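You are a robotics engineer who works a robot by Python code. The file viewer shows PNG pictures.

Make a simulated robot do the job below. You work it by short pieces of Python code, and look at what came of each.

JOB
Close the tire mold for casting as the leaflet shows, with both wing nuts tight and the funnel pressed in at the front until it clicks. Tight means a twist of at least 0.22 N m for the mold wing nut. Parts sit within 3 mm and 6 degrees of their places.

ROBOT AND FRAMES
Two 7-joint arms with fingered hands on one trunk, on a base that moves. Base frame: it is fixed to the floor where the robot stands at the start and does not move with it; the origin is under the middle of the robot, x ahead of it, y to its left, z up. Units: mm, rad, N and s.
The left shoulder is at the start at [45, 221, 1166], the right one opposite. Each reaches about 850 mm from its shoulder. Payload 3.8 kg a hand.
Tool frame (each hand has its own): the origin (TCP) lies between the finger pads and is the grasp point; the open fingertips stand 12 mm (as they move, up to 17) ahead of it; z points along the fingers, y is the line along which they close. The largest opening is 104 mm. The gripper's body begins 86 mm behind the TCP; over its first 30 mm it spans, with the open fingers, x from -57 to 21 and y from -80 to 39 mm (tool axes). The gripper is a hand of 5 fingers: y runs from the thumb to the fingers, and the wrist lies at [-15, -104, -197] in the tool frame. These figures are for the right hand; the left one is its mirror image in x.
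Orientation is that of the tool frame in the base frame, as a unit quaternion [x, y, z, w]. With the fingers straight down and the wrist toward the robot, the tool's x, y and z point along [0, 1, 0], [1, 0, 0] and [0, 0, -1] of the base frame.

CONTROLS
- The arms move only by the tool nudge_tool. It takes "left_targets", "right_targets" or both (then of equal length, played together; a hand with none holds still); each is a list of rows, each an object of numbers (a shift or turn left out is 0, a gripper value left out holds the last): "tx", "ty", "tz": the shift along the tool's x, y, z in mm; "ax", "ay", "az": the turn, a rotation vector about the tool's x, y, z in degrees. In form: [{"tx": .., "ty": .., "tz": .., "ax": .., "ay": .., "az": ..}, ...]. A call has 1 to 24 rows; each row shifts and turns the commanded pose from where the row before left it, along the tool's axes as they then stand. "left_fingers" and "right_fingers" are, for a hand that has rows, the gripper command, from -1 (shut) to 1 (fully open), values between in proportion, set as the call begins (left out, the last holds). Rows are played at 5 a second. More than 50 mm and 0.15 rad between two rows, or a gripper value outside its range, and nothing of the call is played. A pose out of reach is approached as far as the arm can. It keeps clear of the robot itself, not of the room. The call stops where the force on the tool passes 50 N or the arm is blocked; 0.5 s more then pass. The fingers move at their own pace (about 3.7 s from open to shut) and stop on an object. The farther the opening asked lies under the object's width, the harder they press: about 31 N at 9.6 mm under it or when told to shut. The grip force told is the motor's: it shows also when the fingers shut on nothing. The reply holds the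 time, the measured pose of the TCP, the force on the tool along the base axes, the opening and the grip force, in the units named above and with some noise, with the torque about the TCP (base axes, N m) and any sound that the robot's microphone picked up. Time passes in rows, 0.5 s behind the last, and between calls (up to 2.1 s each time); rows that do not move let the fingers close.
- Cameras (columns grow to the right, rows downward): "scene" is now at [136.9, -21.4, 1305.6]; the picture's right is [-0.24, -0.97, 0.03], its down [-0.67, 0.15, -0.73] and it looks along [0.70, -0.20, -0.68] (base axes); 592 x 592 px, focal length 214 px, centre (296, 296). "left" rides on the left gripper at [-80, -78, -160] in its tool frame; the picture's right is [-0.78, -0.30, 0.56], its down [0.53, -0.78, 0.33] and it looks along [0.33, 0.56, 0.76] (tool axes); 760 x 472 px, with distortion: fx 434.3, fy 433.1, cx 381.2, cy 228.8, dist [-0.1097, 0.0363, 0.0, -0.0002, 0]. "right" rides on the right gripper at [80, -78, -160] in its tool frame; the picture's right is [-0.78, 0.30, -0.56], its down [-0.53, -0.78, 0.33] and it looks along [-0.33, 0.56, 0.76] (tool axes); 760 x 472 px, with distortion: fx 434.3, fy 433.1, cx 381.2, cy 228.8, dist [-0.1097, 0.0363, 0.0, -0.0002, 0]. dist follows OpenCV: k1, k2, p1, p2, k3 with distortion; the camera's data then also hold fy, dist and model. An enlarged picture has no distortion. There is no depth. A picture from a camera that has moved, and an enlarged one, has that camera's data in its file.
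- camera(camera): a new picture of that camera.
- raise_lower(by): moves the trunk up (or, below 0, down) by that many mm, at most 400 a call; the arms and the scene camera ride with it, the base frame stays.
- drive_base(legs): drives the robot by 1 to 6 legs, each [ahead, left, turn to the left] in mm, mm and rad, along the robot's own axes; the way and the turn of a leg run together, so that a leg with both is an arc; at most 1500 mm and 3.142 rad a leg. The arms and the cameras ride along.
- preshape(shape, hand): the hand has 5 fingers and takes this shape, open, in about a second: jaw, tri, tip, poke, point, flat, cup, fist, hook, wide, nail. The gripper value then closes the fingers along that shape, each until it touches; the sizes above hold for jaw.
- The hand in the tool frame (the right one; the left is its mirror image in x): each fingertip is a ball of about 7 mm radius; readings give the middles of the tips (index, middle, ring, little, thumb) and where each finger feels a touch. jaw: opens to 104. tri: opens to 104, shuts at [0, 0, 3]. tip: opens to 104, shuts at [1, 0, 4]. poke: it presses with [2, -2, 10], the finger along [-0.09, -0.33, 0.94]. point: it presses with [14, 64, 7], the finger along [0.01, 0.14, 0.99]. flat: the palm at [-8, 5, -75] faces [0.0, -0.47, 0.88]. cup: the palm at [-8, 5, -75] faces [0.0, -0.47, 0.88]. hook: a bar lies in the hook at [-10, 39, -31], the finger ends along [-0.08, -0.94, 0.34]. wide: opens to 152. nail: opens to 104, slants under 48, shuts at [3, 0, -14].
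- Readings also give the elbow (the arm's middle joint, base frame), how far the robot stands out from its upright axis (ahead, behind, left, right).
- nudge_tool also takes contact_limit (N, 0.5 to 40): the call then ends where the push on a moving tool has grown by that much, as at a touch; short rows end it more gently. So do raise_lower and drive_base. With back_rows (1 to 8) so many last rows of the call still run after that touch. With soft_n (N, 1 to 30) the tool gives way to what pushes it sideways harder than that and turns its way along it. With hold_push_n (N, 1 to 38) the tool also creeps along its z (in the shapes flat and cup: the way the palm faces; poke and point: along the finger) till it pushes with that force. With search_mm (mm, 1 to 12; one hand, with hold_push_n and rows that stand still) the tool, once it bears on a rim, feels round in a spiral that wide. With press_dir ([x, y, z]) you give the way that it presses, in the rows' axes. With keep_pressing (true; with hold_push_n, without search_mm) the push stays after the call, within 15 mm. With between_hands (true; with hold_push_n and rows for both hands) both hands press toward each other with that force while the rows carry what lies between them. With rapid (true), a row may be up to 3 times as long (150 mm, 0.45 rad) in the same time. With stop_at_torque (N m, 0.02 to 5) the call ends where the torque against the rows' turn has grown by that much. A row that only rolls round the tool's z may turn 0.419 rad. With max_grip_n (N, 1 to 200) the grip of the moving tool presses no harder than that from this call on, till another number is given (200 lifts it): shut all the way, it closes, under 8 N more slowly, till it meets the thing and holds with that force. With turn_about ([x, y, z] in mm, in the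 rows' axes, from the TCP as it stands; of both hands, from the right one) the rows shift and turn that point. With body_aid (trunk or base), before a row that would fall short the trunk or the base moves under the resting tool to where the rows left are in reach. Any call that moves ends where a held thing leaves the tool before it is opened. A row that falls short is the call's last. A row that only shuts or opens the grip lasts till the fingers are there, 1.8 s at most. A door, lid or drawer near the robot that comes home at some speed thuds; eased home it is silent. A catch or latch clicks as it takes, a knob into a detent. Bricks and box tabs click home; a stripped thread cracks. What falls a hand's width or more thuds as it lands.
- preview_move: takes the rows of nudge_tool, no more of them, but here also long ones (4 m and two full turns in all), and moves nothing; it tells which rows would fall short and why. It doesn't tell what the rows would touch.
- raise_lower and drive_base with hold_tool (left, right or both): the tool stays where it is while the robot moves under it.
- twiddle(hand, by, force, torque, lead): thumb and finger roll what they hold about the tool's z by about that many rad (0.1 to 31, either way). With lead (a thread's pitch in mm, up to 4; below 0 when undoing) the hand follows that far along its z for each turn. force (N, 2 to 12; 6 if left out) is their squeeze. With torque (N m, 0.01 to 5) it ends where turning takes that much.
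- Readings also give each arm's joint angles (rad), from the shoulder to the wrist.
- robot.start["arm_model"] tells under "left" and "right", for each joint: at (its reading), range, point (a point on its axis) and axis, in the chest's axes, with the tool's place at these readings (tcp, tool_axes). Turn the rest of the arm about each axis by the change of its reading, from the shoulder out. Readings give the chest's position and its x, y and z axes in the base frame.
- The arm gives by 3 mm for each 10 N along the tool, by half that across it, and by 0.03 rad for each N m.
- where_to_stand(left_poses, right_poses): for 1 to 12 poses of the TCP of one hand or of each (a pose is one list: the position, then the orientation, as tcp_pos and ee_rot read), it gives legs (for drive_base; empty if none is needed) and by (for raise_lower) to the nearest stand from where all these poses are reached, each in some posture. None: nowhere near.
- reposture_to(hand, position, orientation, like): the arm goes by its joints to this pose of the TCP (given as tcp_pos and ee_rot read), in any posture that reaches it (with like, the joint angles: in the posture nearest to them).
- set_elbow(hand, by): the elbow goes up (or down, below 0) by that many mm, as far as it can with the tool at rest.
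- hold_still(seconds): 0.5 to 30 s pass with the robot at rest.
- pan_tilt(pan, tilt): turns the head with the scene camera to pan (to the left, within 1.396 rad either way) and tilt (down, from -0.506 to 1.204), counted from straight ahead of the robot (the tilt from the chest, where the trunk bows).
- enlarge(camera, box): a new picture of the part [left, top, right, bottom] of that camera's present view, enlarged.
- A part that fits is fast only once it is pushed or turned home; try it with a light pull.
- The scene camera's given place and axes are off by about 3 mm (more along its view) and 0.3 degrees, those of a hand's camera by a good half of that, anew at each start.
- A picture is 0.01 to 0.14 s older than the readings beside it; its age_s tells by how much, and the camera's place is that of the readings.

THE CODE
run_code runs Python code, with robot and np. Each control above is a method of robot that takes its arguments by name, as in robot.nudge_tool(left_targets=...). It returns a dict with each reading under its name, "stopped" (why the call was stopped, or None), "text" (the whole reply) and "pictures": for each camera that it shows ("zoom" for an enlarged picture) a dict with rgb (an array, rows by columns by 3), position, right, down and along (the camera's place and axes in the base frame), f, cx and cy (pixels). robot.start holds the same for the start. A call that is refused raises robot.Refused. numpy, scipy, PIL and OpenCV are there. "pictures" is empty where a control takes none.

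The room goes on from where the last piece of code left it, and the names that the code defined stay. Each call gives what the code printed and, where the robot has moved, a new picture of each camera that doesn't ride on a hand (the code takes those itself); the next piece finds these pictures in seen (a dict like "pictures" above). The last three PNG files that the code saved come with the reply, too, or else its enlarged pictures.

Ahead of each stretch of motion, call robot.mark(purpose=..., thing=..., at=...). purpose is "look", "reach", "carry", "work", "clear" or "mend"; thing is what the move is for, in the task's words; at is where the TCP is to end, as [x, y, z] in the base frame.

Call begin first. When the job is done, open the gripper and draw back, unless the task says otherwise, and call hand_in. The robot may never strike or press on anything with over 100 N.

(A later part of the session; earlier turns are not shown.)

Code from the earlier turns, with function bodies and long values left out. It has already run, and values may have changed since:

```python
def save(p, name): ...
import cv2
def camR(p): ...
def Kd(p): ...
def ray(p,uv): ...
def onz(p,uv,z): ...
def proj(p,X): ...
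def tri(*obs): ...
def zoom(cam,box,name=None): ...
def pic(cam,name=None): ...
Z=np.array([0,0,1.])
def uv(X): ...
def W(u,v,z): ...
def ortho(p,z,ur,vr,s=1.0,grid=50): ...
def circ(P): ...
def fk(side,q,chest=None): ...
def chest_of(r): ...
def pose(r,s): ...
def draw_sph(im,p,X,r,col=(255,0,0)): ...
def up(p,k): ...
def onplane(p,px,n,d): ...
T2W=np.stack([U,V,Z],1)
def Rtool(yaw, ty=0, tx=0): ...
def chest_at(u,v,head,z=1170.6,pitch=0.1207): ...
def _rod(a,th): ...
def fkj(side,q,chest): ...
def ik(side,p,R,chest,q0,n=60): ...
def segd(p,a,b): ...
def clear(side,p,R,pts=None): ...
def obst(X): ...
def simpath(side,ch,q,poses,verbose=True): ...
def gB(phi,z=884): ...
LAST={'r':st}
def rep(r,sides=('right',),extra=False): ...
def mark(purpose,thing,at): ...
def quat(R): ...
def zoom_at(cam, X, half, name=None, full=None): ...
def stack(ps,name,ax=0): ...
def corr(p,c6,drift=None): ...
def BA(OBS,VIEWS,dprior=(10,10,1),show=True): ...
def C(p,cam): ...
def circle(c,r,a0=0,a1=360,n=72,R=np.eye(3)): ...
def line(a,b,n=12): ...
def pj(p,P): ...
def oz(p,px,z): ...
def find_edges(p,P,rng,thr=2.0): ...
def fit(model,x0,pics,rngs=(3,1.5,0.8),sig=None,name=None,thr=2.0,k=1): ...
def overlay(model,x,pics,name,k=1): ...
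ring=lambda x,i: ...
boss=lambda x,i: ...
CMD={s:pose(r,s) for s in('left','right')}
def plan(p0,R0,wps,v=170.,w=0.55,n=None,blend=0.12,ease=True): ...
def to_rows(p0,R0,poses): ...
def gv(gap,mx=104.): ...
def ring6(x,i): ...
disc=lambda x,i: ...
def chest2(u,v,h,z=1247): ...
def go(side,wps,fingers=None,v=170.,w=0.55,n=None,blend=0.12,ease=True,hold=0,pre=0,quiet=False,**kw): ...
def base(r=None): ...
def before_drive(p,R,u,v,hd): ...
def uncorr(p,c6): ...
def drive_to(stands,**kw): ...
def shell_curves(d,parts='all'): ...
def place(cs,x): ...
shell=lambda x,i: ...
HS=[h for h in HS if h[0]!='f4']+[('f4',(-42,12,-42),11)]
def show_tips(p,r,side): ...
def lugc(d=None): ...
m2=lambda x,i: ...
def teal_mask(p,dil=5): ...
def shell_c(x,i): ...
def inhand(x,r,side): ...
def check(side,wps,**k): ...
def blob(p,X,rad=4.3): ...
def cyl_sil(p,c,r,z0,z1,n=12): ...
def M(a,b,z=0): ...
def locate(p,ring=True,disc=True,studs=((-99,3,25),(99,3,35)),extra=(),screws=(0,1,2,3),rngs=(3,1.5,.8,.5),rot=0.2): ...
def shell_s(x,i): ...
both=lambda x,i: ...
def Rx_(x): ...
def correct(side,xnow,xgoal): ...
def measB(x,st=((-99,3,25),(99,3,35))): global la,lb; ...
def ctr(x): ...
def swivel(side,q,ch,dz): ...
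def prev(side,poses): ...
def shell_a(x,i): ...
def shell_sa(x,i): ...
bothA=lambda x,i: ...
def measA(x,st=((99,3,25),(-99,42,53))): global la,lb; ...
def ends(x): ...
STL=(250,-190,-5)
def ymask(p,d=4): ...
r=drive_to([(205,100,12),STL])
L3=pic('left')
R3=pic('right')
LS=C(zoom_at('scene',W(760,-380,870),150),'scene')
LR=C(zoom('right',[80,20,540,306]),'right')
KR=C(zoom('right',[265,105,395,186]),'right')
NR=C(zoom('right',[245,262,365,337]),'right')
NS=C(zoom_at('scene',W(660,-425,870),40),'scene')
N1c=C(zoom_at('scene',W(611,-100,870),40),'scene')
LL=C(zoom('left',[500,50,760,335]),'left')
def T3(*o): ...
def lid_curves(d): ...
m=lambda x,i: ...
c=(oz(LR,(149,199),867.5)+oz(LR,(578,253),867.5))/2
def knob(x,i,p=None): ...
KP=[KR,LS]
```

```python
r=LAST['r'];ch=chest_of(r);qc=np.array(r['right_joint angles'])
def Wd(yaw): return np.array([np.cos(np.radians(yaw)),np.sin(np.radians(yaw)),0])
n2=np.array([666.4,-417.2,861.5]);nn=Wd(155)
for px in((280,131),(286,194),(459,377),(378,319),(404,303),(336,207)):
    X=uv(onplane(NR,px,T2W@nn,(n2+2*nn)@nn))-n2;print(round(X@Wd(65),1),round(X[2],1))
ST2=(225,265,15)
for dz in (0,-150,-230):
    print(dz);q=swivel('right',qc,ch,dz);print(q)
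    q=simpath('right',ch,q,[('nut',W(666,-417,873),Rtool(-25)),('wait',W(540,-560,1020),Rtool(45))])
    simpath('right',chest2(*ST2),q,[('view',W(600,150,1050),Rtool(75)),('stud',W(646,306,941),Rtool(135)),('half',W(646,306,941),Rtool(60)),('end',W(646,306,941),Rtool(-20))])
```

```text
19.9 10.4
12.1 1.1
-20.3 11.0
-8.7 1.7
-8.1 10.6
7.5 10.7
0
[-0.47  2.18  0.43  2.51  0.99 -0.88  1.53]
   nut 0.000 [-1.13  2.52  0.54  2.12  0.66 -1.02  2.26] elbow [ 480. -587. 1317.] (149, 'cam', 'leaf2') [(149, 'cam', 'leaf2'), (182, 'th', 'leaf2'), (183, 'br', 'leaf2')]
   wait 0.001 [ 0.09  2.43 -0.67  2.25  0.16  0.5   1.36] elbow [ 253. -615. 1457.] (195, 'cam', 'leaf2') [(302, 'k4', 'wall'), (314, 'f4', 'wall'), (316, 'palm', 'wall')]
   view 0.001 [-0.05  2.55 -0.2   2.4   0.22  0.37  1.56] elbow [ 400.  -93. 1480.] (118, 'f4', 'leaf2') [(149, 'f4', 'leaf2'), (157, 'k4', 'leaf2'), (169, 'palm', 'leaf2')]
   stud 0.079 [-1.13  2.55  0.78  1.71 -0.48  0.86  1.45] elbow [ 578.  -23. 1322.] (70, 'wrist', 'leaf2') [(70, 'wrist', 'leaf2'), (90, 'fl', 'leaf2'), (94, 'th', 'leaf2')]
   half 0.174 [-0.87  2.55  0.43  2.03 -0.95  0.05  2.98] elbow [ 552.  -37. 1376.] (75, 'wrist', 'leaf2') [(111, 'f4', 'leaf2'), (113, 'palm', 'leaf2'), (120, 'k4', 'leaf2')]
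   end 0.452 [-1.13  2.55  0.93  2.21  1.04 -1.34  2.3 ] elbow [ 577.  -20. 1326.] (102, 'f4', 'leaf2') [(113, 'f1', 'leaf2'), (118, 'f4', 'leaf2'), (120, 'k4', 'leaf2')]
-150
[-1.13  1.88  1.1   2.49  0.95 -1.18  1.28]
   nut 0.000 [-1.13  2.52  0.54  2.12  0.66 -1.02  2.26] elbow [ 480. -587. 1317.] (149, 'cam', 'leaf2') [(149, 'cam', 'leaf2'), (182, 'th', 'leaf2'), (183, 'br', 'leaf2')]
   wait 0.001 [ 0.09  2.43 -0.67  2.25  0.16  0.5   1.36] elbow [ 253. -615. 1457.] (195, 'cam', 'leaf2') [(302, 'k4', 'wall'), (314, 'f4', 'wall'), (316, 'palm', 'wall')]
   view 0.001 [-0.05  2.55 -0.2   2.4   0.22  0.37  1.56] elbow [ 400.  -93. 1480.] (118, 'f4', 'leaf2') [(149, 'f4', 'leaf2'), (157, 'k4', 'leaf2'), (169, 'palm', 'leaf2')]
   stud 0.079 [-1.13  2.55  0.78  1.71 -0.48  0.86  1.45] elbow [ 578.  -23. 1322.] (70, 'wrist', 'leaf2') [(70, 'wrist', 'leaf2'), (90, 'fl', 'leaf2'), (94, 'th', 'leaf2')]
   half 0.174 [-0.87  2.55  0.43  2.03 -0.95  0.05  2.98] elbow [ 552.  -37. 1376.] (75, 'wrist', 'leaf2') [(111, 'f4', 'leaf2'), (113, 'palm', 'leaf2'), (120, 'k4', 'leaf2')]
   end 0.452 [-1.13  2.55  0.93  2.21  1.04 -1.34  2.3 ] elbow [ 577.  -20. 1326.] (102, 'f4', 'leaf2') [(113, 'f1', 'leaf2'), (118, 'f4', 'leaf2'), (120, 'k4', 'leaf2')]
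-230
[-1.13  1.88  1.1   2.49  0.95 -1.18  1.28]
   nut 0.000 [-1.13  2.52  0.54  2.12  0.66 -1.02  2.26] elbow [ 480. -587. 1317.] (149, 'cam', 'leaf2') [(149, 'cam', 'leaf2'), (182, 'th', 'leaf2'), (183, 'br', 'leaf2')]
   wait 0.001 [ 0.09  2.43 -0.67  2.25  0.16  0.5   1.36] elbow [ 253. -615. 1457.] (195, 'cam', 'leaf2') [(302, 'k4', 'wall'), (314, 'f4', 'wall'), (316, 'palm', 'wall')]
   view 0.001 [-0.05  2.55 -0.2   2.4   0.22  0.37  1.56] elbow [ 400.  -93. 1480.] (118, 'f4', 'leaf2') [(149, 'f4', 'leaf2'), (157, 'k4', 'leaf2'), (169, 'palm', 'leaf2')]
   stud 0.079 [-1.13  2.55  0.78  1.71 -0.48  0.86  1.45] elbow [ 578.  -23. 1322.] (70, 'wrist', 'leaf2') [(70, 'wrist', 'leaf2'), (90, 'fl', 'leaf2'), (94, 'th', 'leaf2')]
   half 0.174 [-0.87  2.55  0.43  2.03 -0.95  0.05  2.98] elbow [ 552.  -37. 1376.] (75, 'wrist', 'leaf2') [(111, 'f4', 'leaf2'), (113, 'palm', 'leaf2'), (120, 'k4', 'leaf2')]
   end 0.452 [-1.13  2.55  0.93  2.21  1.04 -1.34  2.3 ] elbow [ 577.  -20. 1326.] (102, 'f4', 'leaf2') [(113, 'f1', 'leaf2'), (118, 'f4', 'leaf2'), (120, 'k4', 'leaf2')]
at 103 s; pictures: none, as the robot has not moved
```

```python
ph=W(660,-415,975);Rn=Rtool(-25)
for like in ([0.6,0.8,-0.6,2.2,-0.2,-1.5,1.3],[0.9,1.0,-1.1,2.2,-0.2,-1.3,1.5]):
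    q,e,pts=ik('right',ph,Rn,ch,like);print(q,e,uv(pts[3]))
    for a_ in np.linspace(0,1,9):
        t,R,pts,_=fkj('right',qc+(q-qc)*a_,ch);print('   ',uv(t).round(),uv(pts[3]).round(),round(np.degrees(np.arccos(-R[2,2]))),clear('right',t,R,pts)[0])
    qq=simpath('right',ch,q,[('nut',W(666,-417,873),Rtool(-25)),('wait',W(540,-560,1020),Rtool(45))])
    simpath('right',chest2(*ST2),qq,[('view',W(600,150,1050),Rtool(75)),('stud',W(646,306,941),Rtool(135)),('half',W(646,306,941),Rtool(60)),('end',W(646,306,941),Rtool(-20))])
```

```text
[ 0.45  0.76 -0.59  2.29  0.32 -1.77  1.13] 1.1057620690867059e-05 [ 349.76 -608.6  1052.08]
    [ 612. -397. 1032.] [ 348. -651. 1387.] 1 (204, 'f1', 'leaf2')
    [ 633. -458. 1044.] [ 311. -677. 1355.] 5 (221, 'f1', 'wall')
    [ 640. -507. 1045.] [ 283. -695. 1314.] 8 (215, 'f1', 'wall')
    [ 640. -538. 1035.] [ 264. -703. 1266.] 8 (216, 'f1', 'wall')
    [ 638. -550. 1017.] [ 259. -702. 1214.] 7 (218, 'f1', 'wall')
    [ 640. -541.  997.] [ 266. -691. 1163.] 5 (216, 'f1', 'wall')
    [ 645. -513.  980.] [ 285. -672. 1117.] 3 (210, 'f1', 'wall')
    [ 652. -470.  972.] [ 314. -644. 1079.] 1 (201, 'f1', 'wall')
code77:6: RuntimeWarning: invalid value encountered in arccos
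  t,R,pts,_=fkj('right',qc+(q-qc)*a_,ch);print('   ',uv(t).round(),uv(pts[3]).round(),round(np.degrees(np.arccos(-R[2,2]))),clear('right',t,R,pts)[0])
Traceback (most recent call last):
  File "code77", line 6, in <module>
    t,R,pts,_=fkj('right',qc+(q-qc)*a_,ch);print('   ',uv(t).round(),uv(pts[3]).round(),round(np.degrees(np.arccos(-R[2,2]))),clear('right',t,R,pts)[0])
                                                                                        ~~~~~^^^^^^^^^^^^^^^^^^^^^^^^^^^^^^^^
ValueError: cannot convert float NaN to integer
at 103 s; pictures: none, as the robot has not moved
```

```python
for like in ([0.6,0.8,-0.6,2.2,-0.2,-1.5,1.3],[0.9,1.0,-1.1,2.2,-0.2,-1.3,1.5]):
    q,e,pts=ik('right',ph,Rn,ch,like);print(q,e,uv(pts[3]))
    print([uv(fkj('right',qc+(q-qc)*a_,ch)[0]).round().tolist() for a_ in np.linspace(0,1,7)])
    qq=simpath('right',ch,q,[('nut',W(666,-417,873),Rtool(-25)),('wait',W(560,-560,1020),Rtool(45))])
    simpath('right',chest2(*ST2),qq,[('view',W(610,150,1030),Rtool(75)),('stud',W(646,306,941),Rtool(135)),('half',W(646,306,941),Rtool(60)),('end',W(646,306,941),Rtool(-20))])
```

```text
[ 0.45  0.76 -0.59  2.29  0.32 -1.77  1.13] 1.1057620690867059e-05 [ 349.76 -608.6  1052.08]
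[[612.0, -397.0, 1032.0], [636.0, -476.0, 1045.0], [640.0, -530.0, 1039.0], [638.0, -550.0, 1017.0], [641.0, -534.0, 991.0], [650.0, -485.0, 973.0], [660.0, -415.0, 975.0]]
   nut 0.000 [ 0.32  0.76 -0.7   2.12  0.16 -1.5   1.19] elbow [ 320. -604. 1037.] (149, 'cam', 'leaf2') [(149, 'cam', 'leaf2'), (182, 'th', 'leaf2'), (183, 'br', 'leaf2')]
   wait 0.001 [ 0.61  2.   -0.86  2.19  2.29 -0.67 -0.92] elbow [ 195. -680. 1344.] (193, 'cam', 'leaf2') [(282, 'k4', 'wall'), (294, 'f4', 'wall'), (296, 'palm', 'wall')]
   view 0.001 [ 0.31  1.64 -0.35  2.36  1.78 -0.85 -0.37] elbow [ 405. -220. 1262.] (102, 'f4', 'leaf2') [(130, 'f4', 'leaf2'), (139, 'k4', 'leaf2'), (150, 'palm', 'leaf2')]
   stud 0.001 [ 0.85  0.53 -0.83  1.59  1.54 -1.64 -1.26] elbow [ 535.  -15. 1077.] (70, 'wrist', 'leaf2') [(70, 'wrist', 'leaf2'), (84, 'fore', 'leaf2'), (90, 'fl', 'leaf2')]
   half 0.000 [ 0.54  0.72 -0.74  2.13  0.8  -1.26  0.17] elbow [ 476.  -82. 1052.] (75, 'wrist', 'leaf2') [(111, 'f4', 'leaf2'), (113, 'palm', 'leaf2'), (120, 'k4', 'leaf2')]
   end 0.000 [ 0.34  0.08 -0.7   2.04 -0.41 -1.99  1.09] elbow [408.  78. 972.] (102, 'f4', 'leaf2') [(113, 'f1', 'leaf2'), (118, 'f4', 'leaf2'), (120, 'k4', 'leaf2')]
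[ 0.85  1.   -1.02  2.29  0.55 -1.64  1.42] 0.00010330415431263067 [ 373.94 -654.19 1134.16]
[[612.0, -397.0, 1032.0], [632.0, -481.0, 1044.0], [632.0, -533.0, 1037.0], [630.0, -546.0, 1015.0], [636.0, -523.0, 991.0], [648.0, -475.0, 976.0], [660.0, -415.0, 975.0]]
   nut 0.000 [ 0.71  0.96 -1.15  2.12  0.33 -1.43  1.48] elbow [ 363. -644. 1105.] (149, 'cam', 'leaf2') [(149, 'cam', 'leaf2'), (182, 'th', 'leaf2'), (183, 'br', 'leaf2')]
   wait 0.001 [ 0.9   1.93 -1.08  2.19  2.13 -0.77 -0.81] elbow [ 184. -688. 1309.] (193, 'cam', 'leaf2') [(282, 'k4', 'wall'), (294, 'f4', 'wall'), (296, 'palm', 'wall')]
   view 0.000 [ 0.85  1.6  -0.87  2.36  1.75 -0.89 -0.36] elbow [ 404. -220. 1250.] (101, 'f4', 'leaf2') [(130, 'f4', 'leaf2'), (139, 'k4', 'leaf2'), (150, 'palm', 'leaf2')]
   stud 0.000 [ 1.02  0.63 -1.08  1.59  1.71 -1.48 -1.27] elbow [ 553.  -34. 1116.] (70, 'wrist', 'leaf2') [(70, 'wrist', 'leaf2'), (84, 'fore', 'leaf2'), (90, 'fl', 'leaf2')]
   half 0.000 [ 0.84  0.88 -1.07  2.13  0.89 -1.08  0.34] elbow [ 510. -106. 1112.] (75, 'wrist', 'leaf2') [(111, 'f4', 'leaf2'), (113, 'palm', 'leaf2'), (120, 'k4', 'leaf2')]
   end 0.000 [ 0.98  0.5  -1.29  2.04  0.41 -1.99  1.82] elbow [ 549.    2. 1091.] (102, 'f4', 'leaf2') [(113, 'f1', 'leaf2'), (118, 'f4', 'leaf2'), (120, 'k4', 'leaf2')]
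at 103 s; pictures: none, as the robot has not moved
```

```python
mark('reach','wing nut',W(665,-416.5,873))
r=rep(robot.reposture_to(hand='right',position=ph.tolist(),orientation=quat(Rn),like=q.tolist()))
CMD['right']=(ph,Rn)
def nut_curves(top=True):
    cs=[circle([0,0,10.5],4.3,n=24),circle([0,0,10.3],7.9,25,155,14),circle([0,0,10.3],7.9,205,335,14)]
    for s in(-1,1):
        cs+=[line([s*14,2,19.7],[s*20,2,19.7],6),line([s*14,-2,19.7],[s*20,-2,19.7],6),line([s*20,-2,19.7],[s*20,2,19.7],5),line([s*14,-2,19.7],[s*14,2,19.7],5),line([s*8,2,11],[s*14,2,19.7],6),line([s*8,-2,11],[s*14,-2,19.7],6)]
    return cs
nut=lambda x,i:place(nut_curves(),x)
xn=fit(nut,[*n2,65,0,0],[NR],(2,1,.5),sig=[99,99,1e-3,99,1e-3,1e-3])
pn=W(*n2[:2],873)-Rn@np.array([0,1.75,0])
if not r['stopped']:
    r=go('right',[(pn+30*Z,Rn,90)],fingers=gv(32))
    zb=C(zoom_at('right',W(*n2)+15*Z,50),'right');a=C(zoom_at('scene',W(*n2)+15*Z,50),'scene')
    fit(nut,xn,[zb],(3,2,1,.5),sig=[99,99,1e-3,99,1e-3,1e-3]);fit(nut,xn,[a],(3,2,1,.5),sig=[99,99,1e-3,99,1e-3,1e-3])
    overlay(nut,xn,[show_tips(a,r,'right'),show_tips(zb,r,'right')],'a.png',1.3)
```

```text
t 105.8 stopped: None
right uvz [ 660.2 -414.3  976.6] yaw -25.0 tilt [0.1 0.  0. ] F [-0.1  0.6  1.2] M [0.01 0.01 0.01] gap 45.6 grip 0.1
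  q [0.817, 0.984, -0.977, 2.286, 0.538, -1.663, 1.401] elbow [ 376. -652. 1124.] tips [[8.4, 31.0, 4.5], [-8.0, 30.6, 4.5], [-24.4, -6.7, -55.2], [-35.8, -7.8, -60.9], [-0.1, -31.0, 3.3]]
fit [ 666.43 -417.57  861.5    65.64    0.      0.  ] n 118 med 0.11
t 107.5 stopped: None
right uvz [ 664.7 -416.6  902.7] yaw -25.0 tilt [0.2 0.1 0. ] F [-0.1 -0.9  0.4] M [-0.01  0.01 -0.01] gap 31.9 grip 0.0
  q [0.7, 0.965, -1.059, 2.182, 0.375, -1.51, 1.436] elbow [ 363. -646. 1105.] tips [[8.7, 23.3, 3.9], [-7.9, 22.6, 3.9], [-24.4, -6.7, -55.2], [-36.3, -7.5, -62.4], [0.2, -24.7, 3.2]]
   right joints allow a turn about the tool's z of : [1.571, -4.189]
  meas-cmd [-0.2 -0.1 -0.3] [ 0.18  0.15 -0.05]
fit [ 666.81 -418.37  861.5    65.41    0.      0.  ] n 109 med 0.11
fit [ 666.55 -416.74  861.5    65.5     0.      0.  ] n 84 med 0.10
at 107 s; pictures: scene, a.png
```

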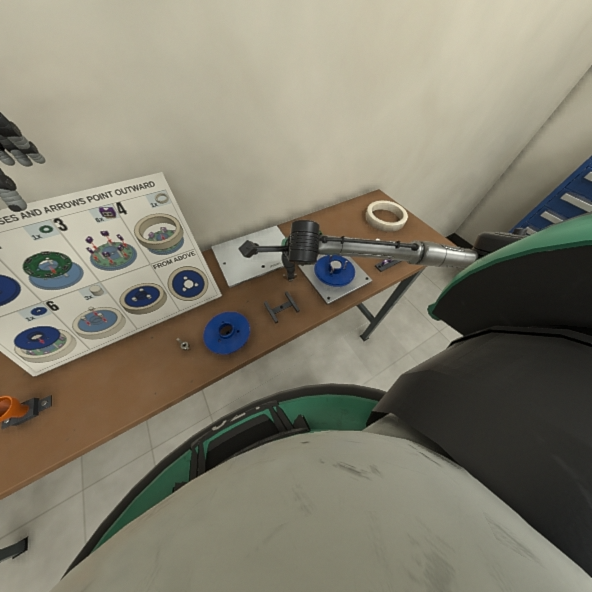

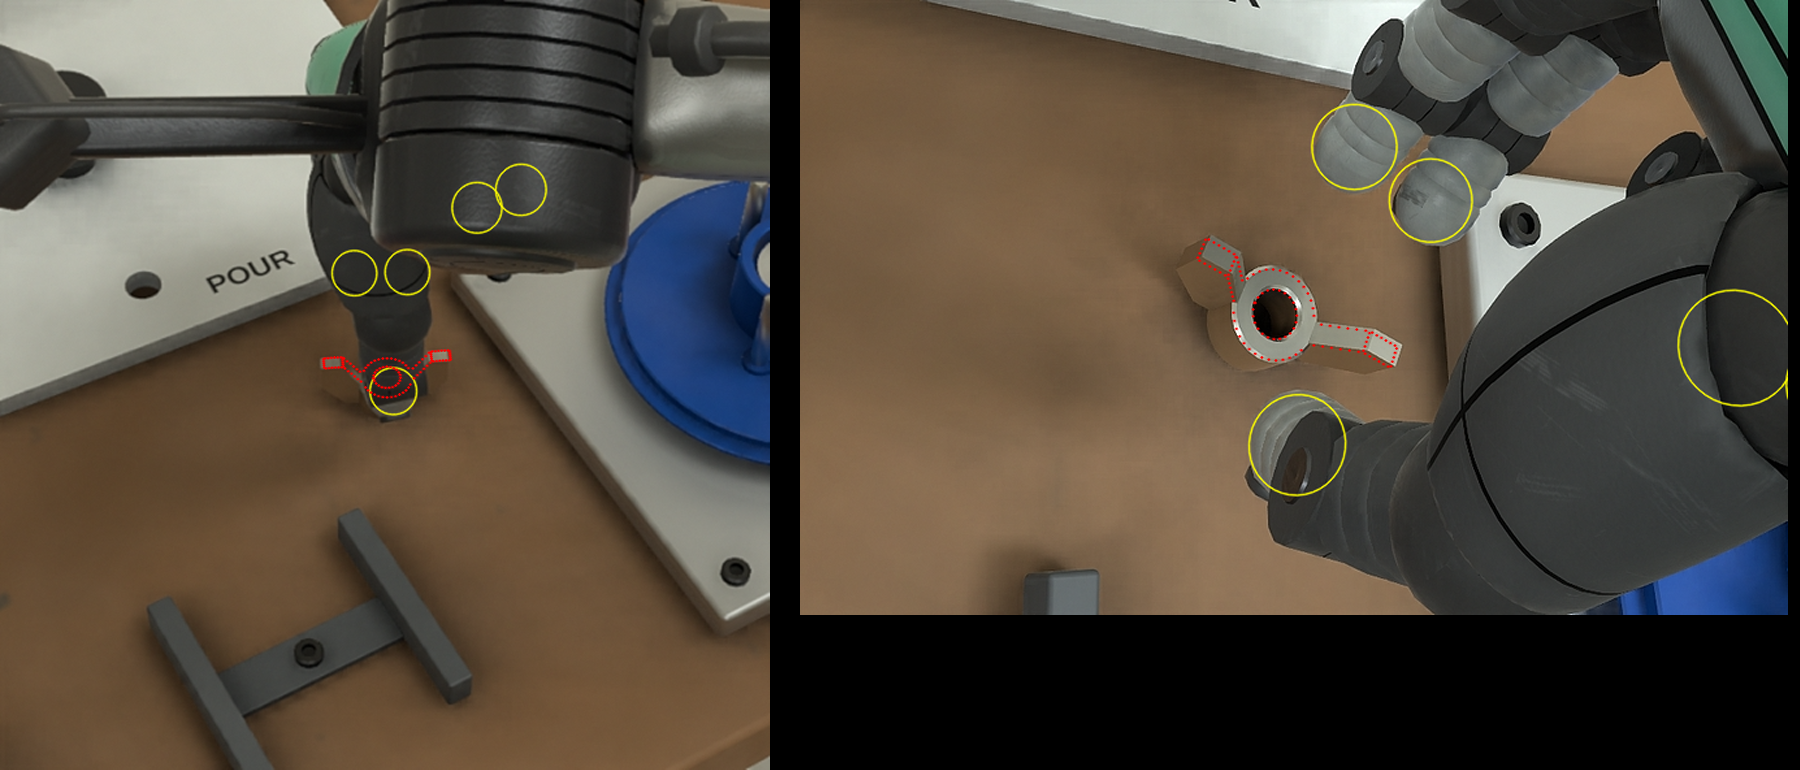

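```python
Rn=Rtool(-24.5);pn=W(666.6,-417.6,873)-Rn@np.array([0.2,1.2,0])
r=go('right',[(pn+5*Z,Rn,25),(pn-3*Z,Rn,7)],fingers=gv(26),contact_limit=2.5)
zb=C(zoom('right',[290,240,480,358]),'right');save(show_tips(zb,r,'right'),'a.png')
```

```text
t 110.4 stopped: stopped in row 12 (right hand): the force on the tool changed by as much as was asked; the commanded pose now lies on the row's line, as far along as the tool got
right uvz [ 666.  -417.2  873. ] yaw -24.7 tilt [0.2 0.2 0. ] F [0.4 0.4 0.7] M [ 0.01 -0.01 -0.03] gap 27.2 grip 0.0
  q [0.656, 0.946, -1.087, 2.124, 0.314, -1.442, 1.447] elbow [ 357. -644. 1094.] tips [[8.3, 19.7, 4.5], [-8.5, 20.0, 4.4], [-24.4, -6.7, -55.2], [-36.5, -8.2, -62.2], [0.2, -21.1, 3.0]]
   right_touch : [[10.4, 20.3, 12.1], None, None, None, None]
   right joints allow a turn about the tool's z of : [1.571, -4.189]
   stopped in row 12 (right hand) : the force on the tool changed by as much as was asked; the commanded pose now lies on the row's line, as far along as the tool got
  meas-cmd [ 0.6  0.  -0. ] [ 0.25  0.06 -0.19]
at 110 s; pictures: scene, a.png
```

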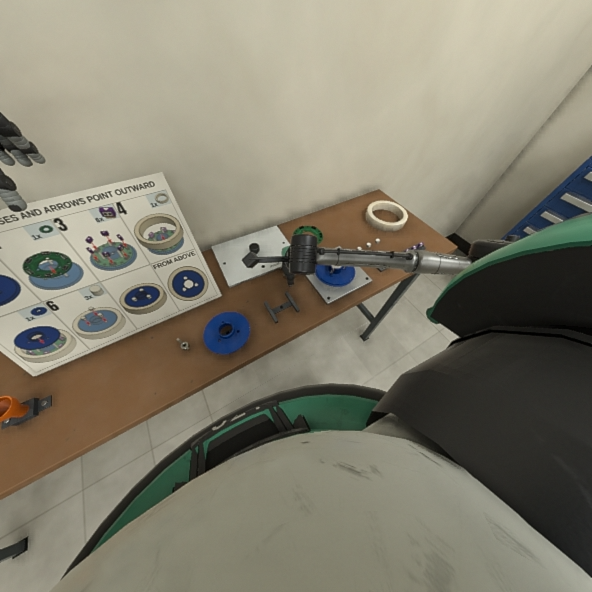

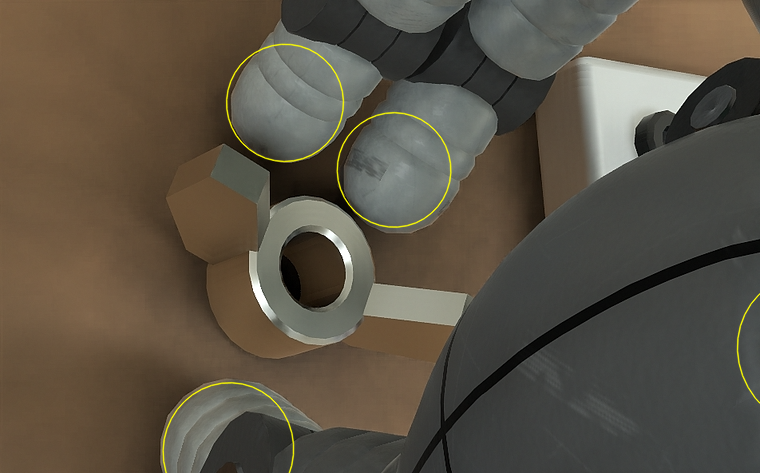

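```python
p0,R0=CMD['right'];Rn=Rtool(-24.5,0,-2.5)
r=go('right',[(p0-0.4*Z,Rn)],n=2,hold=5,fingers=-1,max_grip_n=9)
zb=C(zoom('right',[290,240,480,358]),'right')
def nut_h(x,i):
    c=nut_curves();return place(c[:3]+c[3:9]+c[13:15]+[circle([0,0,.3],8,20,100,12),line([20,2,19.7],[20,2,10.6],6),line([20,2,10.6],[12,2,1],6)],x)
xn=fit(nut_h,[666.6,-417.6,861,65.5,0,0],[zb],(3,2,1,.5),sig=[9,9,2,99,5,5])
overlay(nut_h,xn,[show_tips(zb,r,'right')],'a.png',1.3);print(inhand(xn,r,'right'))
```

```text
t 112.3 stopped: None
right uvz [ 665.7 -417.6  873.5] yaw -24.7 tilt [-2.4  0.  -0. ] F [-1.3 -0.2  3.2] M [0.02 0.06 0.  ] gap 9.7 grip 9.0
  q [0.644, 0.948, -1.101, 2.14, 0.248, -1.445, 1.47] elbow [ 358. -644. 1095.] tips [[9.3, 10.1, 4.4], [-9.8, 9.0, 3.4], [-25.4, -7.0, -61.3], [-35.8, -8.3, -67.0], [1.1, -13.9, 2.2]]
   left_mean force : [-0.22, 0.06, -0.02]
   right_mean force : [-0.85, 0.56, 4.1]
   right_touch : [[7.3, 6.0, 4.3], [-5.9, 5.1, 3.5], None, None, [1.5, -10.8, 4.8]]
   right joints allow a turn about the tool's z of : [1.571, -4.363]
  meas-cmd [ 0.3 -0.4  0.9] [ 0.05  0.08 -0.19]
fit [ 665.53 -415.99  861.08   54.44    1.9    -0.16] n 100 med 0.12
(array([ 1.43, -1.35, 12.37]), array([[ 0.98,  0.19, -0.03],
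       [ 0.19, -0.98,  0.05],
       [-0.02, -0.06, -1.  ]]))
at 112 s; pictures: scene, a.png
```

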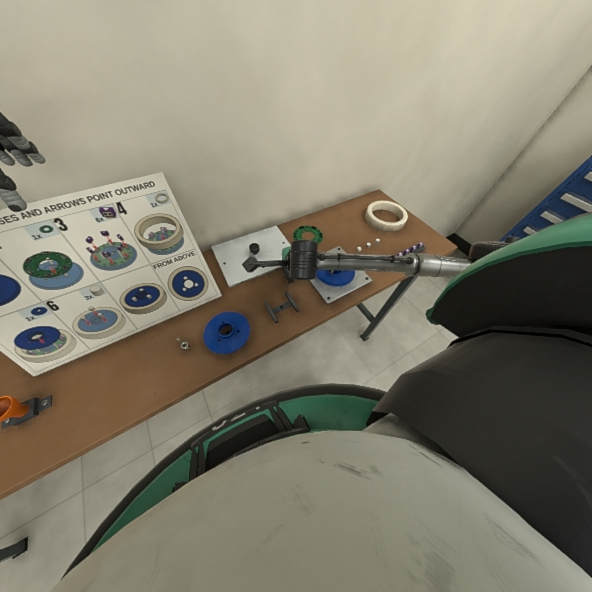

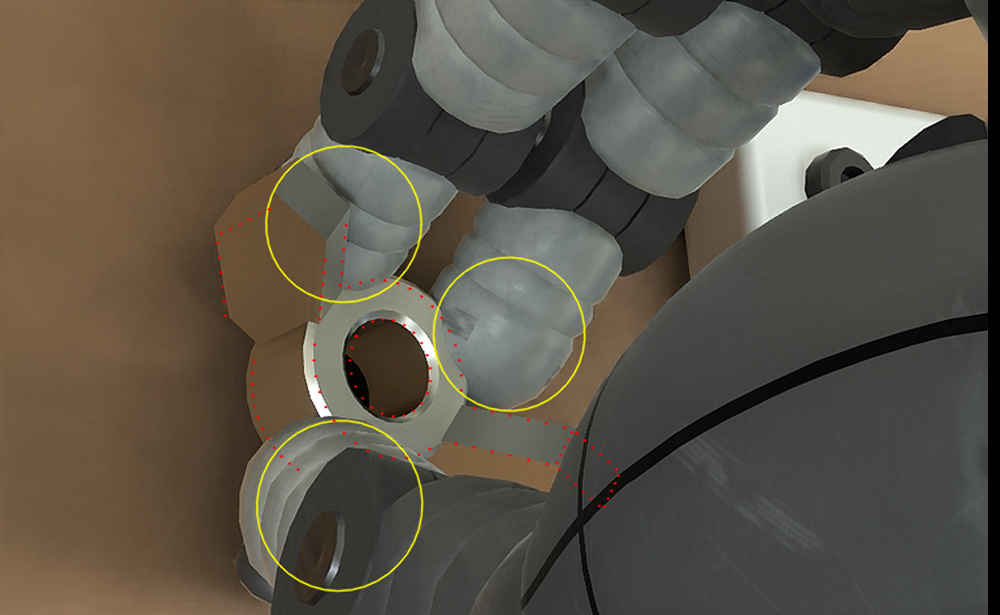

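```python
mark('carry','wing nut',W(560,-560,1020))
p0,R0=CMD['right']
r=go('right',[(p0+24*Z,R0,35)])
zb=C(zoom('right',[290,240,480,358]),'right');a=C(zoom_at('scene',p0+24*Z,50),'scene')
xn=fit(nut_h,[665.5,-416,885,48,0,0],[zb],(3,2,1,.5),sig=[9,9,2,99,5,5])
overlay(nut_h,xn,[a,zb],'a.png',1.3);print(inhand(xn,r,'right'))
```

```text
t 113.7 stopped: None
right uvz [ 665.9 -418.2  895.2] yaw -24.7 tilt [-2.4  0.  -0. ] F [ 0.2 -0.6 -1.2] M [-0.01 -0.02  0.03] gap 9.0 grip 7.1
  q [0.667, 0.96, -1.068, 2.183, 0.293, -1.491, 1.449] elbow [ 358. -644. 1099.] tips [[7.6, 9.0, 3.6], [-8.5, 9.1, 4.3], [-25.2, -4.1, -66.4], [-37.1, -5.0, -70.4], [-0.9, -15.7, 2.7]]
   right_touch : [[3.7, 5.9, 3.8], [-6.4, 4.6, 3.8], None, None, [0.4, -9.9, 2.8]]
   right joints allow a turn about the tool's z of : [0.698, -4.363]
  meas-cmd [ 0.5 -0.9 -1.4] [ 0.05  0.08 -0.19]
fit [ 665.53 -416.13  885.52   44.      1.18    0.2 ] n 84 med 0.13
(array([ 1.71, -1.63,  9.62]), array([[ 0.93,  0.36, -0.02],
       [ 0.36, -0.93,  0.05],
       [ 0.  , -0.06, -1.  ]]))
at 114 s; pictures: scene, a.png
```

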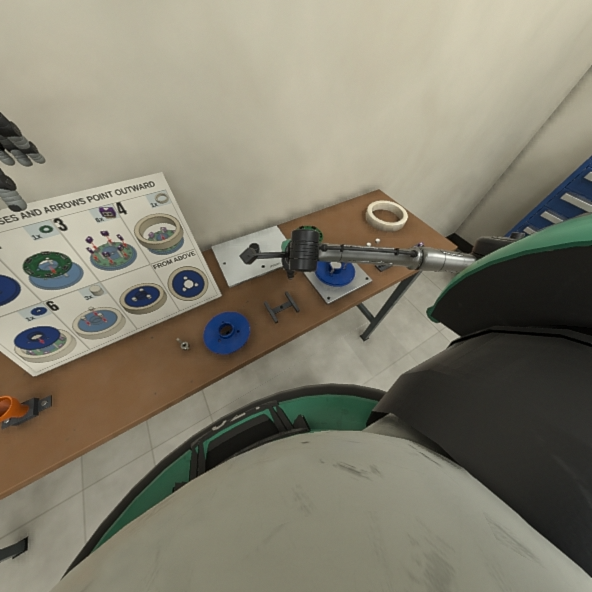

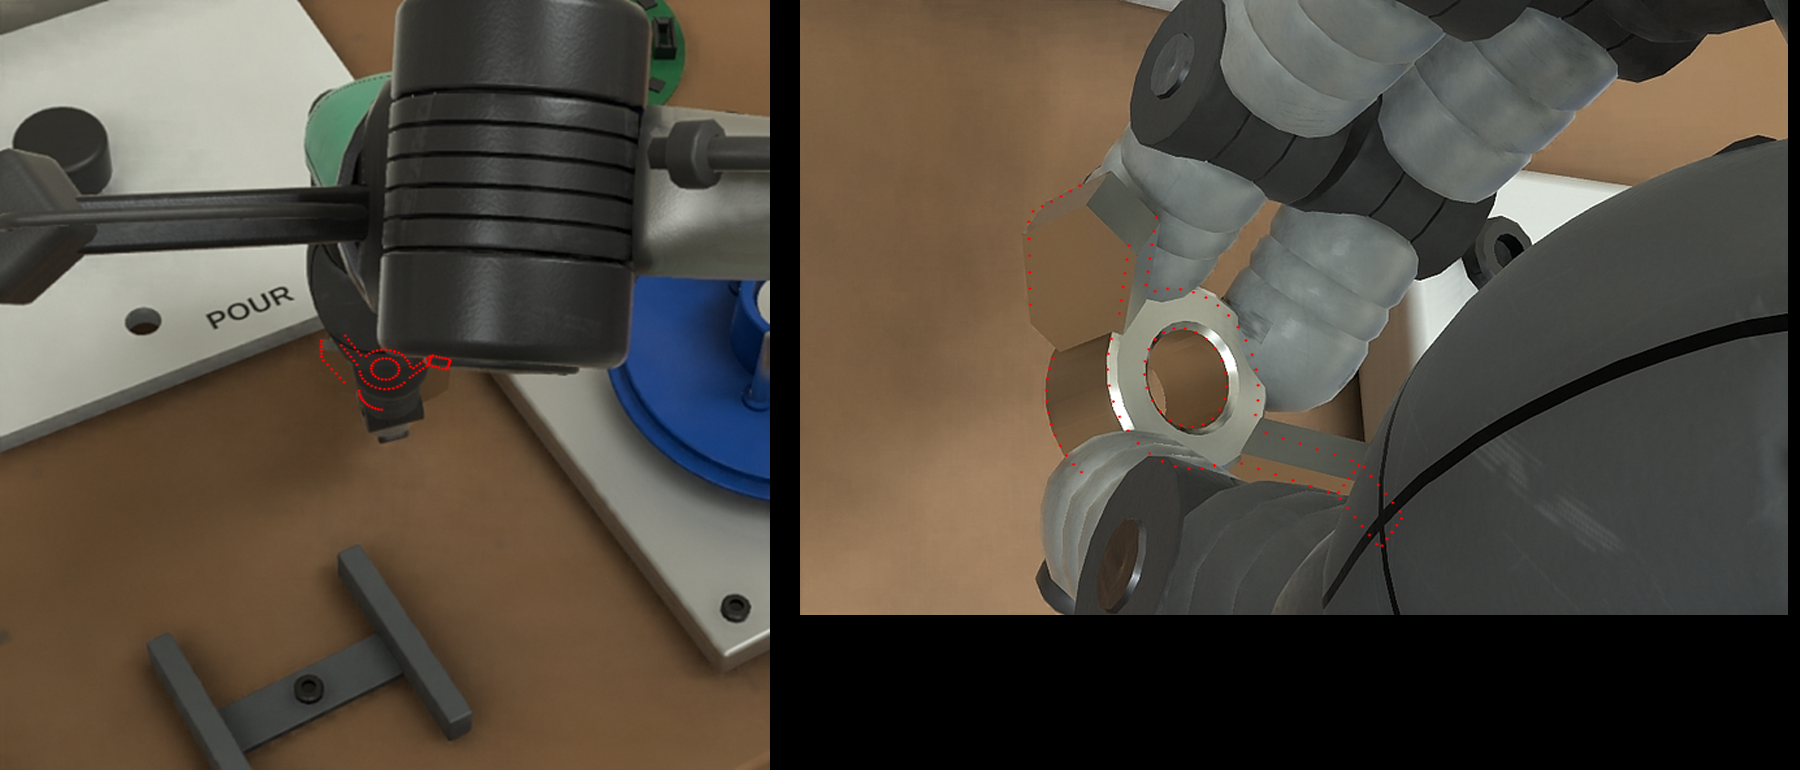

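```python
zb0=zb
r=rep(robot.hold_still(seconds=2.5))
zb=C(zoom('right',[290,240,480,358]),'right')
g0=cv2.cvtColor(zb0['rgb'],cv2.COLOR_RGB2GRAY);g1=cv2.cvtColor(zb['rgb'],cv2.COLOR_RGB2GRAY)
stack([np.stack([g0,g1,g1],-1),zb],'a.png',1)
chL=chest_of(r);qL=np.array(r['left_joint angles'])
RL=Rtool(-25)
qq=simpath('left',chL,qL,[('a',W(725,-300,1150),Rtool(-15)),('b',W(790,-368,1000),RL),('knob',W(805,-370.5,888),RL),('up',W(795,-375,930),RL),('out',W(650,-370,985),RL),('carry',W(590,-250,1000),Rtool(-43))])
simpath('left',chest2(*ST2),qq,[('over',W(646,405,965),Rtool(-22.5)),('down',W(646,405,932),Rtool(-22.5))]);None
```

```text
t 116.2 stopped: None
right uvz [ 666.  -418.3  894.9] yaw -24.7 tilt [-2.4  0.  -0. ] F [-0.4 -0.  -0.6] M [-0.01  0.01  0.  ] gap 9.6 grip 7.1
  q [0.667, 0.96, -1.07, 2.183, 0.291, -1.491, 1.449] elbow [ 358. -644. 1099.] tips [[8.2, 10.2, 5.0], [-8.9, 7.9, 3.0], [-25.2, -4.1, -66.4], [-37.1, -5.0, -70.4], [-0.4, -13.9, 3.2]]
   left_mean force : [0.13, 0.09, 0.02]
   right_mean force : [0.03, -0.23, -0.13]
   right_touch : [[4.5, 5.6, 4.1], [-5.6, 5.4, 2.4], None, None, [0.2, -9.2, 3.0]]
   a 0.000 [ 1.28  0.1  -0.92  1.71  0.62 -1.87  0.93] elbow [ 576.   10. 1164.] (87, 'f1', 'leaf2') [(110, 'f4', 'leaf2'), (121, 'k4', 'leaf2'), (124, 'f1', 'leaf2')]
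   b 0.000 [ 1.15 -0.01 -1.09  1.28  0.53 -1.36  0.73] elbow [ 557.  -23. 1125.] (60, 'k4', 'wall') [(60, 'k4', 'wall'), (69, 'f1', 'wall'), (73, 'f4', 'wall')]
   knob 0.001 [ 1.04 -0.06 -1.18  1.05  0.45 -1.09  0.72] elbow [ 538.  -37. 1095.] (45, 'k4', 'wall') [(45, 'k4', 'wall'), (54, 'f1', 'wall'), (58, 'f4', 'wall')]
   up 0.000 [ 1.07 -0.04 -1.15  1.16  0.47 -1.2   0.74] elbow [ 544.  -32. 1104.] (46, 'k4', 'wall') [(55, 'k4', 'wall'), (64, 'f1', 'wall'), (68, 'f4', 'wall')]
   out 0.000 [ 0.98  0.06 -1.21  1.77  0.39 -1.62  1.  ] elbow [ 534.   -1. 1079.] (73, 'k4', 'wall') [(139, 'f4', 'leaf2'), (142, 'k4', 'leaf2'), (154, 'palm', 'leaf2')]
   carry 0.000 [ 0.87  0.53 -1.1   2.31  0.62 -1.54  0.76] elbow [ 508.  137. 1075.] (126, 'f4', 'leaf2') [(140, 'f4', 'leaf2'), (145, 'k4', 'leaf2'), (157, 'f1', 'leaf2')]
   over 0.000 [ 0.86  0.67 -1.01  2.05  0.76 -1.26  0.49] elbow [ 331.  688. 1089.] (80, 'palm', 'leaf1') [(80, 'palm', 'leaf1'), (81, 'fl2', 'leaf1'), (94, 'fl', 'leaf1')]
   down 0.000 [ 0.81  0.67 -1.05  2.01  0.71 -1.19  0.48] elbow [ 322.  686. 1079.] (75, 'fl2', 'leaf1') [(75, 'fl2', 'leaf1'), (80, 'palm', 'leaf1'), (84, 'fl', 'leaf1')]
at 116 s; pictures: scene, a.png
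```

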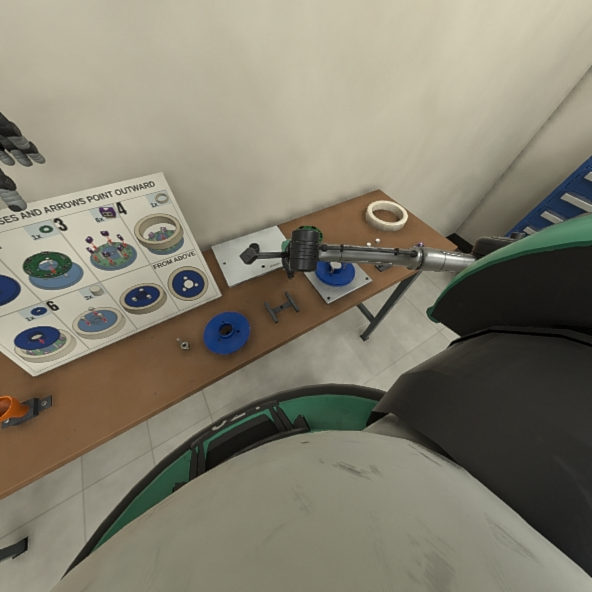

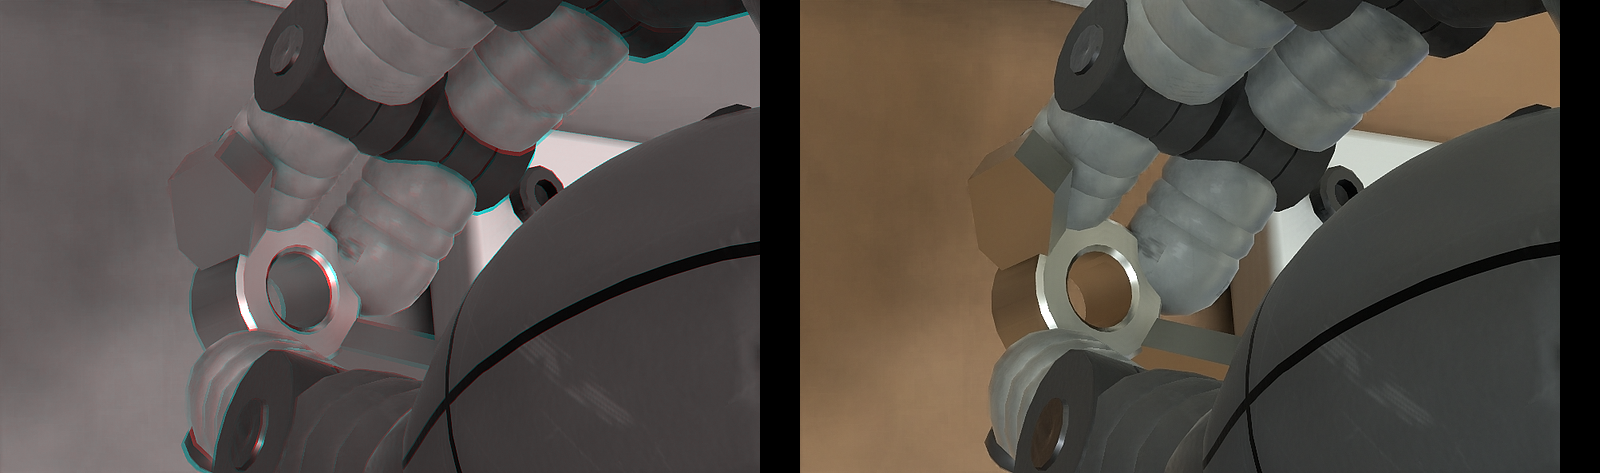

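```python
def go2(wl,wr,fl=None,fr=None,v=170.,w=0.55,**kw):
    n=max(len(plan(*CMD['left'],wl,v,w)),len(plan(*CMD['right'],wr,v,w)));assert n<=24
    pl=plan(*CMD['left'],wl,v,w,n);pr=plan(*CMD['right'],wr,v,w,n)
    a=dict(left_targets=to_rows(*CMD['left'],pl),right_targets=to_rows(*CMD['right'],pr))
    if fl is not None:a['left_fingers']=fl
    if fr is not None:a['right_fingers']=fr
    def sph(s,p,R): m=np.array([1 if s=='right' else -1,1,1]);return [(p+R@(np.array(c)*m),rr) for _,c,rr in HS]+[(p,30)]
    dmin=min(np.linalg.norm(c1-c2)-r1-r2 for A,B in zip(pl,pr) for c1,r1 in sph('left',*A) for c2,r2 in sph('right',*B));print('hands apart',round(dmin))
    pv=robot.preview_move(left_targets=a['left_targets'],right_targets=a['right_targets']);assert dmin>15 and 'every row is in reach' in pv['text'],pv['text']
    r=robot.nudge_tool(**a,**kw)
    for s,ps in(('left',pl),('right',pr)):CMD[s]=pose(r,s) if r['stopped'] else ps[-1]
    return rep(r,('left','right'))
pk=W(805,-370.5,888)
mark('reach','lid',pk)
r=robot.preshape(shape='tri',hand='left');LAST['r']=r
wl=[(W(725,-280,1165),Rtool(-15)),(W(785,-365,1010),RL),(pk+40*Z,RL,110)]
wr=[(W(655,-425,965),Rtool(-15,0,-2.5),130),(W(570,-560,1000),Rtool(40,0,-2.5))]
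if check('left',wl) and check('right',wr):
    r=go2(wl,wr,fl=gv(52))
    a=C(zoom_at('scene',W(805,-370,890),120),'scene');zl=C(zoom('left',[112,70,760,472]),'left')
    LD=[87,114,4.6,63.2,5.95]
    lid=lambda x,i:place(lid_curves(LD),x)
    xa=fit(lid,[805,-370.5,868,-2.25,0,0],[a],(4,2,1,.5),sig=[99,99,99,99,1e-3,1e-3])
    xl=fit(lid,[805,-370.5,868,-2.25,0,0],[zl],(6,4,2,1,.5),sig=[99,99,99,99,1e-3,1e-3])
    overlay(lambda x,i:lid([xa,xl][i],i),xl,[show_tips(a,r,'left'),show_tips(zl,r,'left')],'a.png',1.3)
```

```text
rows 17 max step 33.6 mm 0.031 rad ik 0.001 [ 1.08 -0.05 -1.14  1.12  0.48 -1.18  0.72] [(('k4', 'wall'), 45), (('f1', 'wall'), 54), (('f4', 'wall'), 58), (('palm', 'wall'), 65)]
every row is in reach
rows 13 max step 24.9 mm 0.105 rad ik 0.001 [ 0.8   1.93 -1.06  2.2   2.13 -0.61 -0.79] [(('cam', 'leaf2'), 174), (('f1', 'wall'), 190), (('k1', 'leaf2'), 192), (('f1', 'leaf2'), 198)]
every row is in reach
hands apart 116
t 121.0 stopped: None
left uvz [ 803.8 -374.1  929.4] yaw -25.1 tilt [-0.1  0.3 -0. ] F [-0.2  0.5 -0.3] M [0.   0.   0.02] gap 51.7 grip 0.1
  q [1.187, -0.014, -1.307, 1.119, 0.609, -1.131, 0.808] elbow [ 556.  -27. 1131.] tips [[-9.6, 33.6, 3.5], [8.7, 33.2, 3.9], [24.6, -6.2, -54.6], [36.4, -7.8, -62.3], [0.5, -34.3, 2.5]]
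right uvz [ 570.8 -559.8  998.9] yaw 40.0 tilt [-2.6 -0.1  0. ] F [-0.3 -0.1 -0.9] M [ 0.02 -0.   -0.06] gap 8.9 grip 9.4
  q [0.817, 1.927, -1.084, 2.199, 2.119, -0.613, -0.782] elbow [ 191. -690. 1313.] tips [[8.0, 9.0, 4.5], [-8.3, 9.5, 3.3], [-25.2, -4.1, -66.4], [-37.1, -5.0, -70.4], [-0.6, -14.3, 2.7]]
   right_touch : [[4.6, 6.2, 4.1], [-5.8, 5.3, 3.6], None, None, [0.1, -10.0, 3.0]]
   left joints allow a turn about the tool's z of : [1.047, -0.873]
   right joints allow a turn about the tool's z of : [0.349, -2.967]
fit [ 804.   -369.39  869.63   -2.24    0.     -0.  ] n 174 med 0.02
fit [ 803.58 -370.28  866.16   -2.11   -0.      0.  ] n 143 med 0.09
at 121 s; pictures: scene, a.png
```

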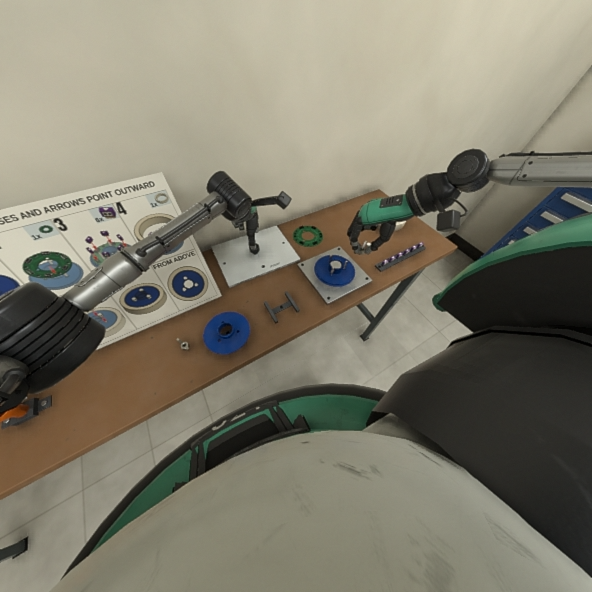

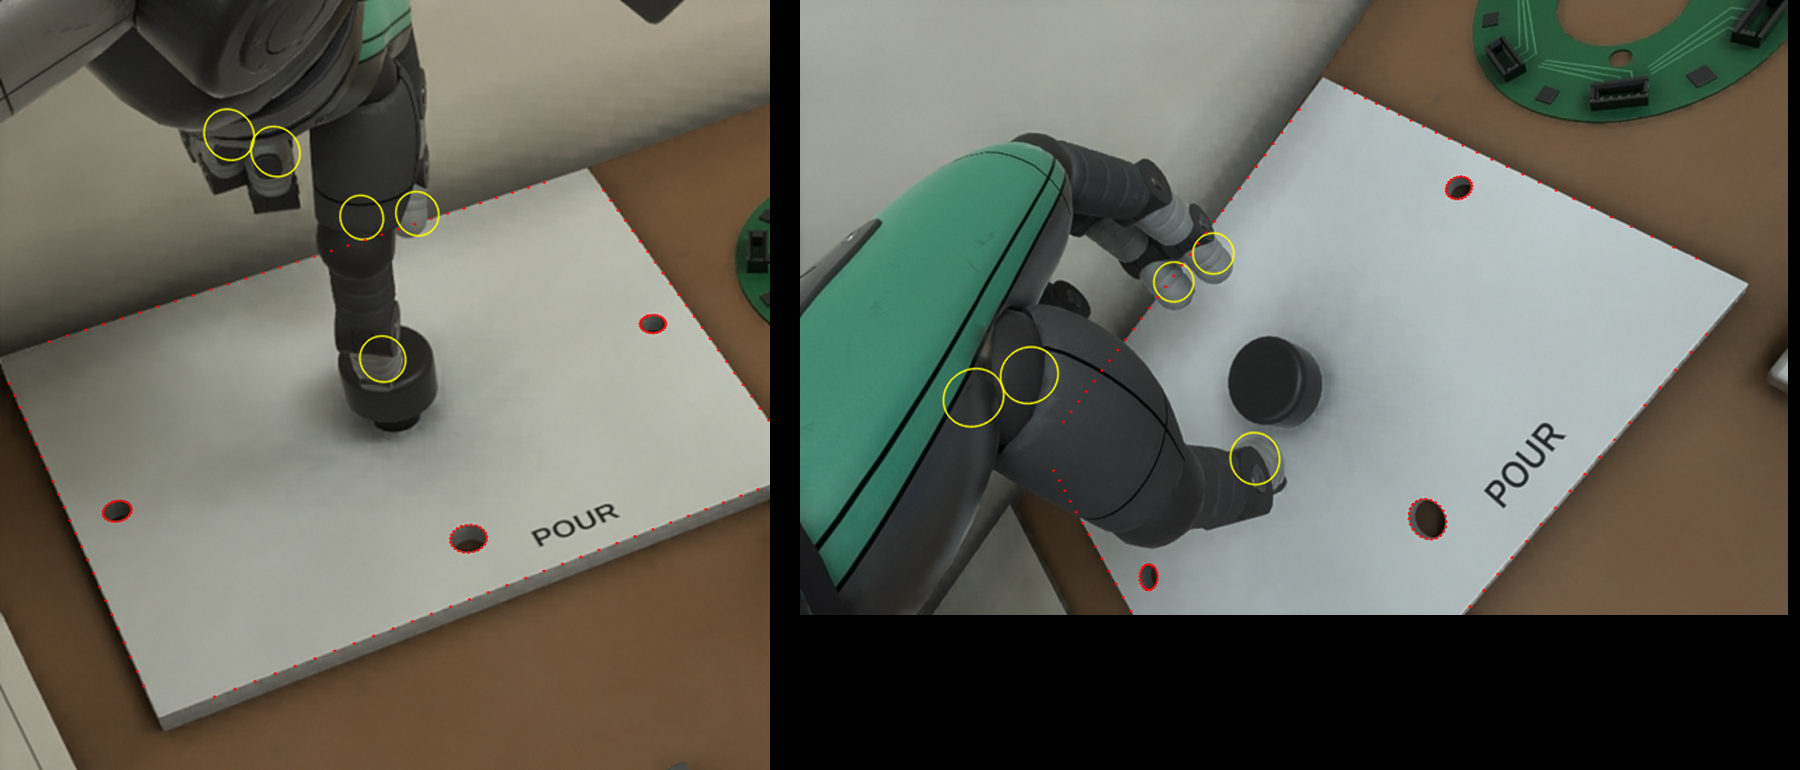

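```python
CMD['left']=(pose(r,'left')[0],RL)
pk=W(804,-370.0,887.5)
r=go('left',[(pk+22*Z,RL,50),(pk,RL,45)],fingers=gv(46),quiet=True);print(uv(r['left_tcp_pos']),r['left_ft_force'],r.get('left_touch'))
if not r['stopped'] and not r.get('left_touch'):
    r=go('left',[],fingers=gv(16),hold=5,max_grip_n=24)
a=C(zoom_at('scene',W(805,-370,890),120),'scene');zl=C(zoom('left',[112,70,760,472]),'left');zk=C(zoom('left',[250,215,500,370]),'left')
xl=fit(lid,[804,-370,868,-2.25,0,0],[zl],(6,4,2,1,.5),sig=[99,99,99,99,5,5]);print(inhand(xl,r,'left')[0])
stack([a,zk],'a.png',1)
```

```text
[ 804.36 -367.64  886.1 ] [0.4, -0.7, -0.2] None
t 124.5 stopped: None
left uvz [ 804.6 -367.8  886.1] yaw -24.9 tilt [-0.3  0.1 -0. ] F [ 0.3 -0.4  1. ] M [-0.03 -0.04 -0.04] gap 26.0 grip 16.9
  q [1.14, -0.017, -1.356, 1.061, 0.581, -1.037, 0.827] elbow [ 550.  -29. 1117.] tips [[-8.2, 21.0, 3.5], [9.1, 18.3, 3.1], [25.3, -5.9, -64.5], [36.0, -7.2, -69.1], [0.4, -18.8, 2.8]]
   left_mean force : [0.21, -0.52, 0.05]
   left_touch : [[-7.2, 16.3, 3.6], [7.0, 13.7, 3.4], None, None, [-0.7, -14.3, 3.8]]
   right_mean force : [-0.19, 0.08, -0.22]
   right_touch : [[4.6, 7.0, 4.1], [-6.0, 5.3, 3.6], None, None, [0.5, -9.1, 3.6]]
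   left joints allow a turn about the tool's z of : [1.047, -0.698]
  meas-cmd [ 0.6  2.2 -1.4] [-0.03 -0.32  0.05]
fit [ 804.01 -370.98  868.14   -2.1    -0.06    0.01] n 145 med 0.02
[-3.19  0.71 17.96]
at 125 s; pictures: scene, a.png
```

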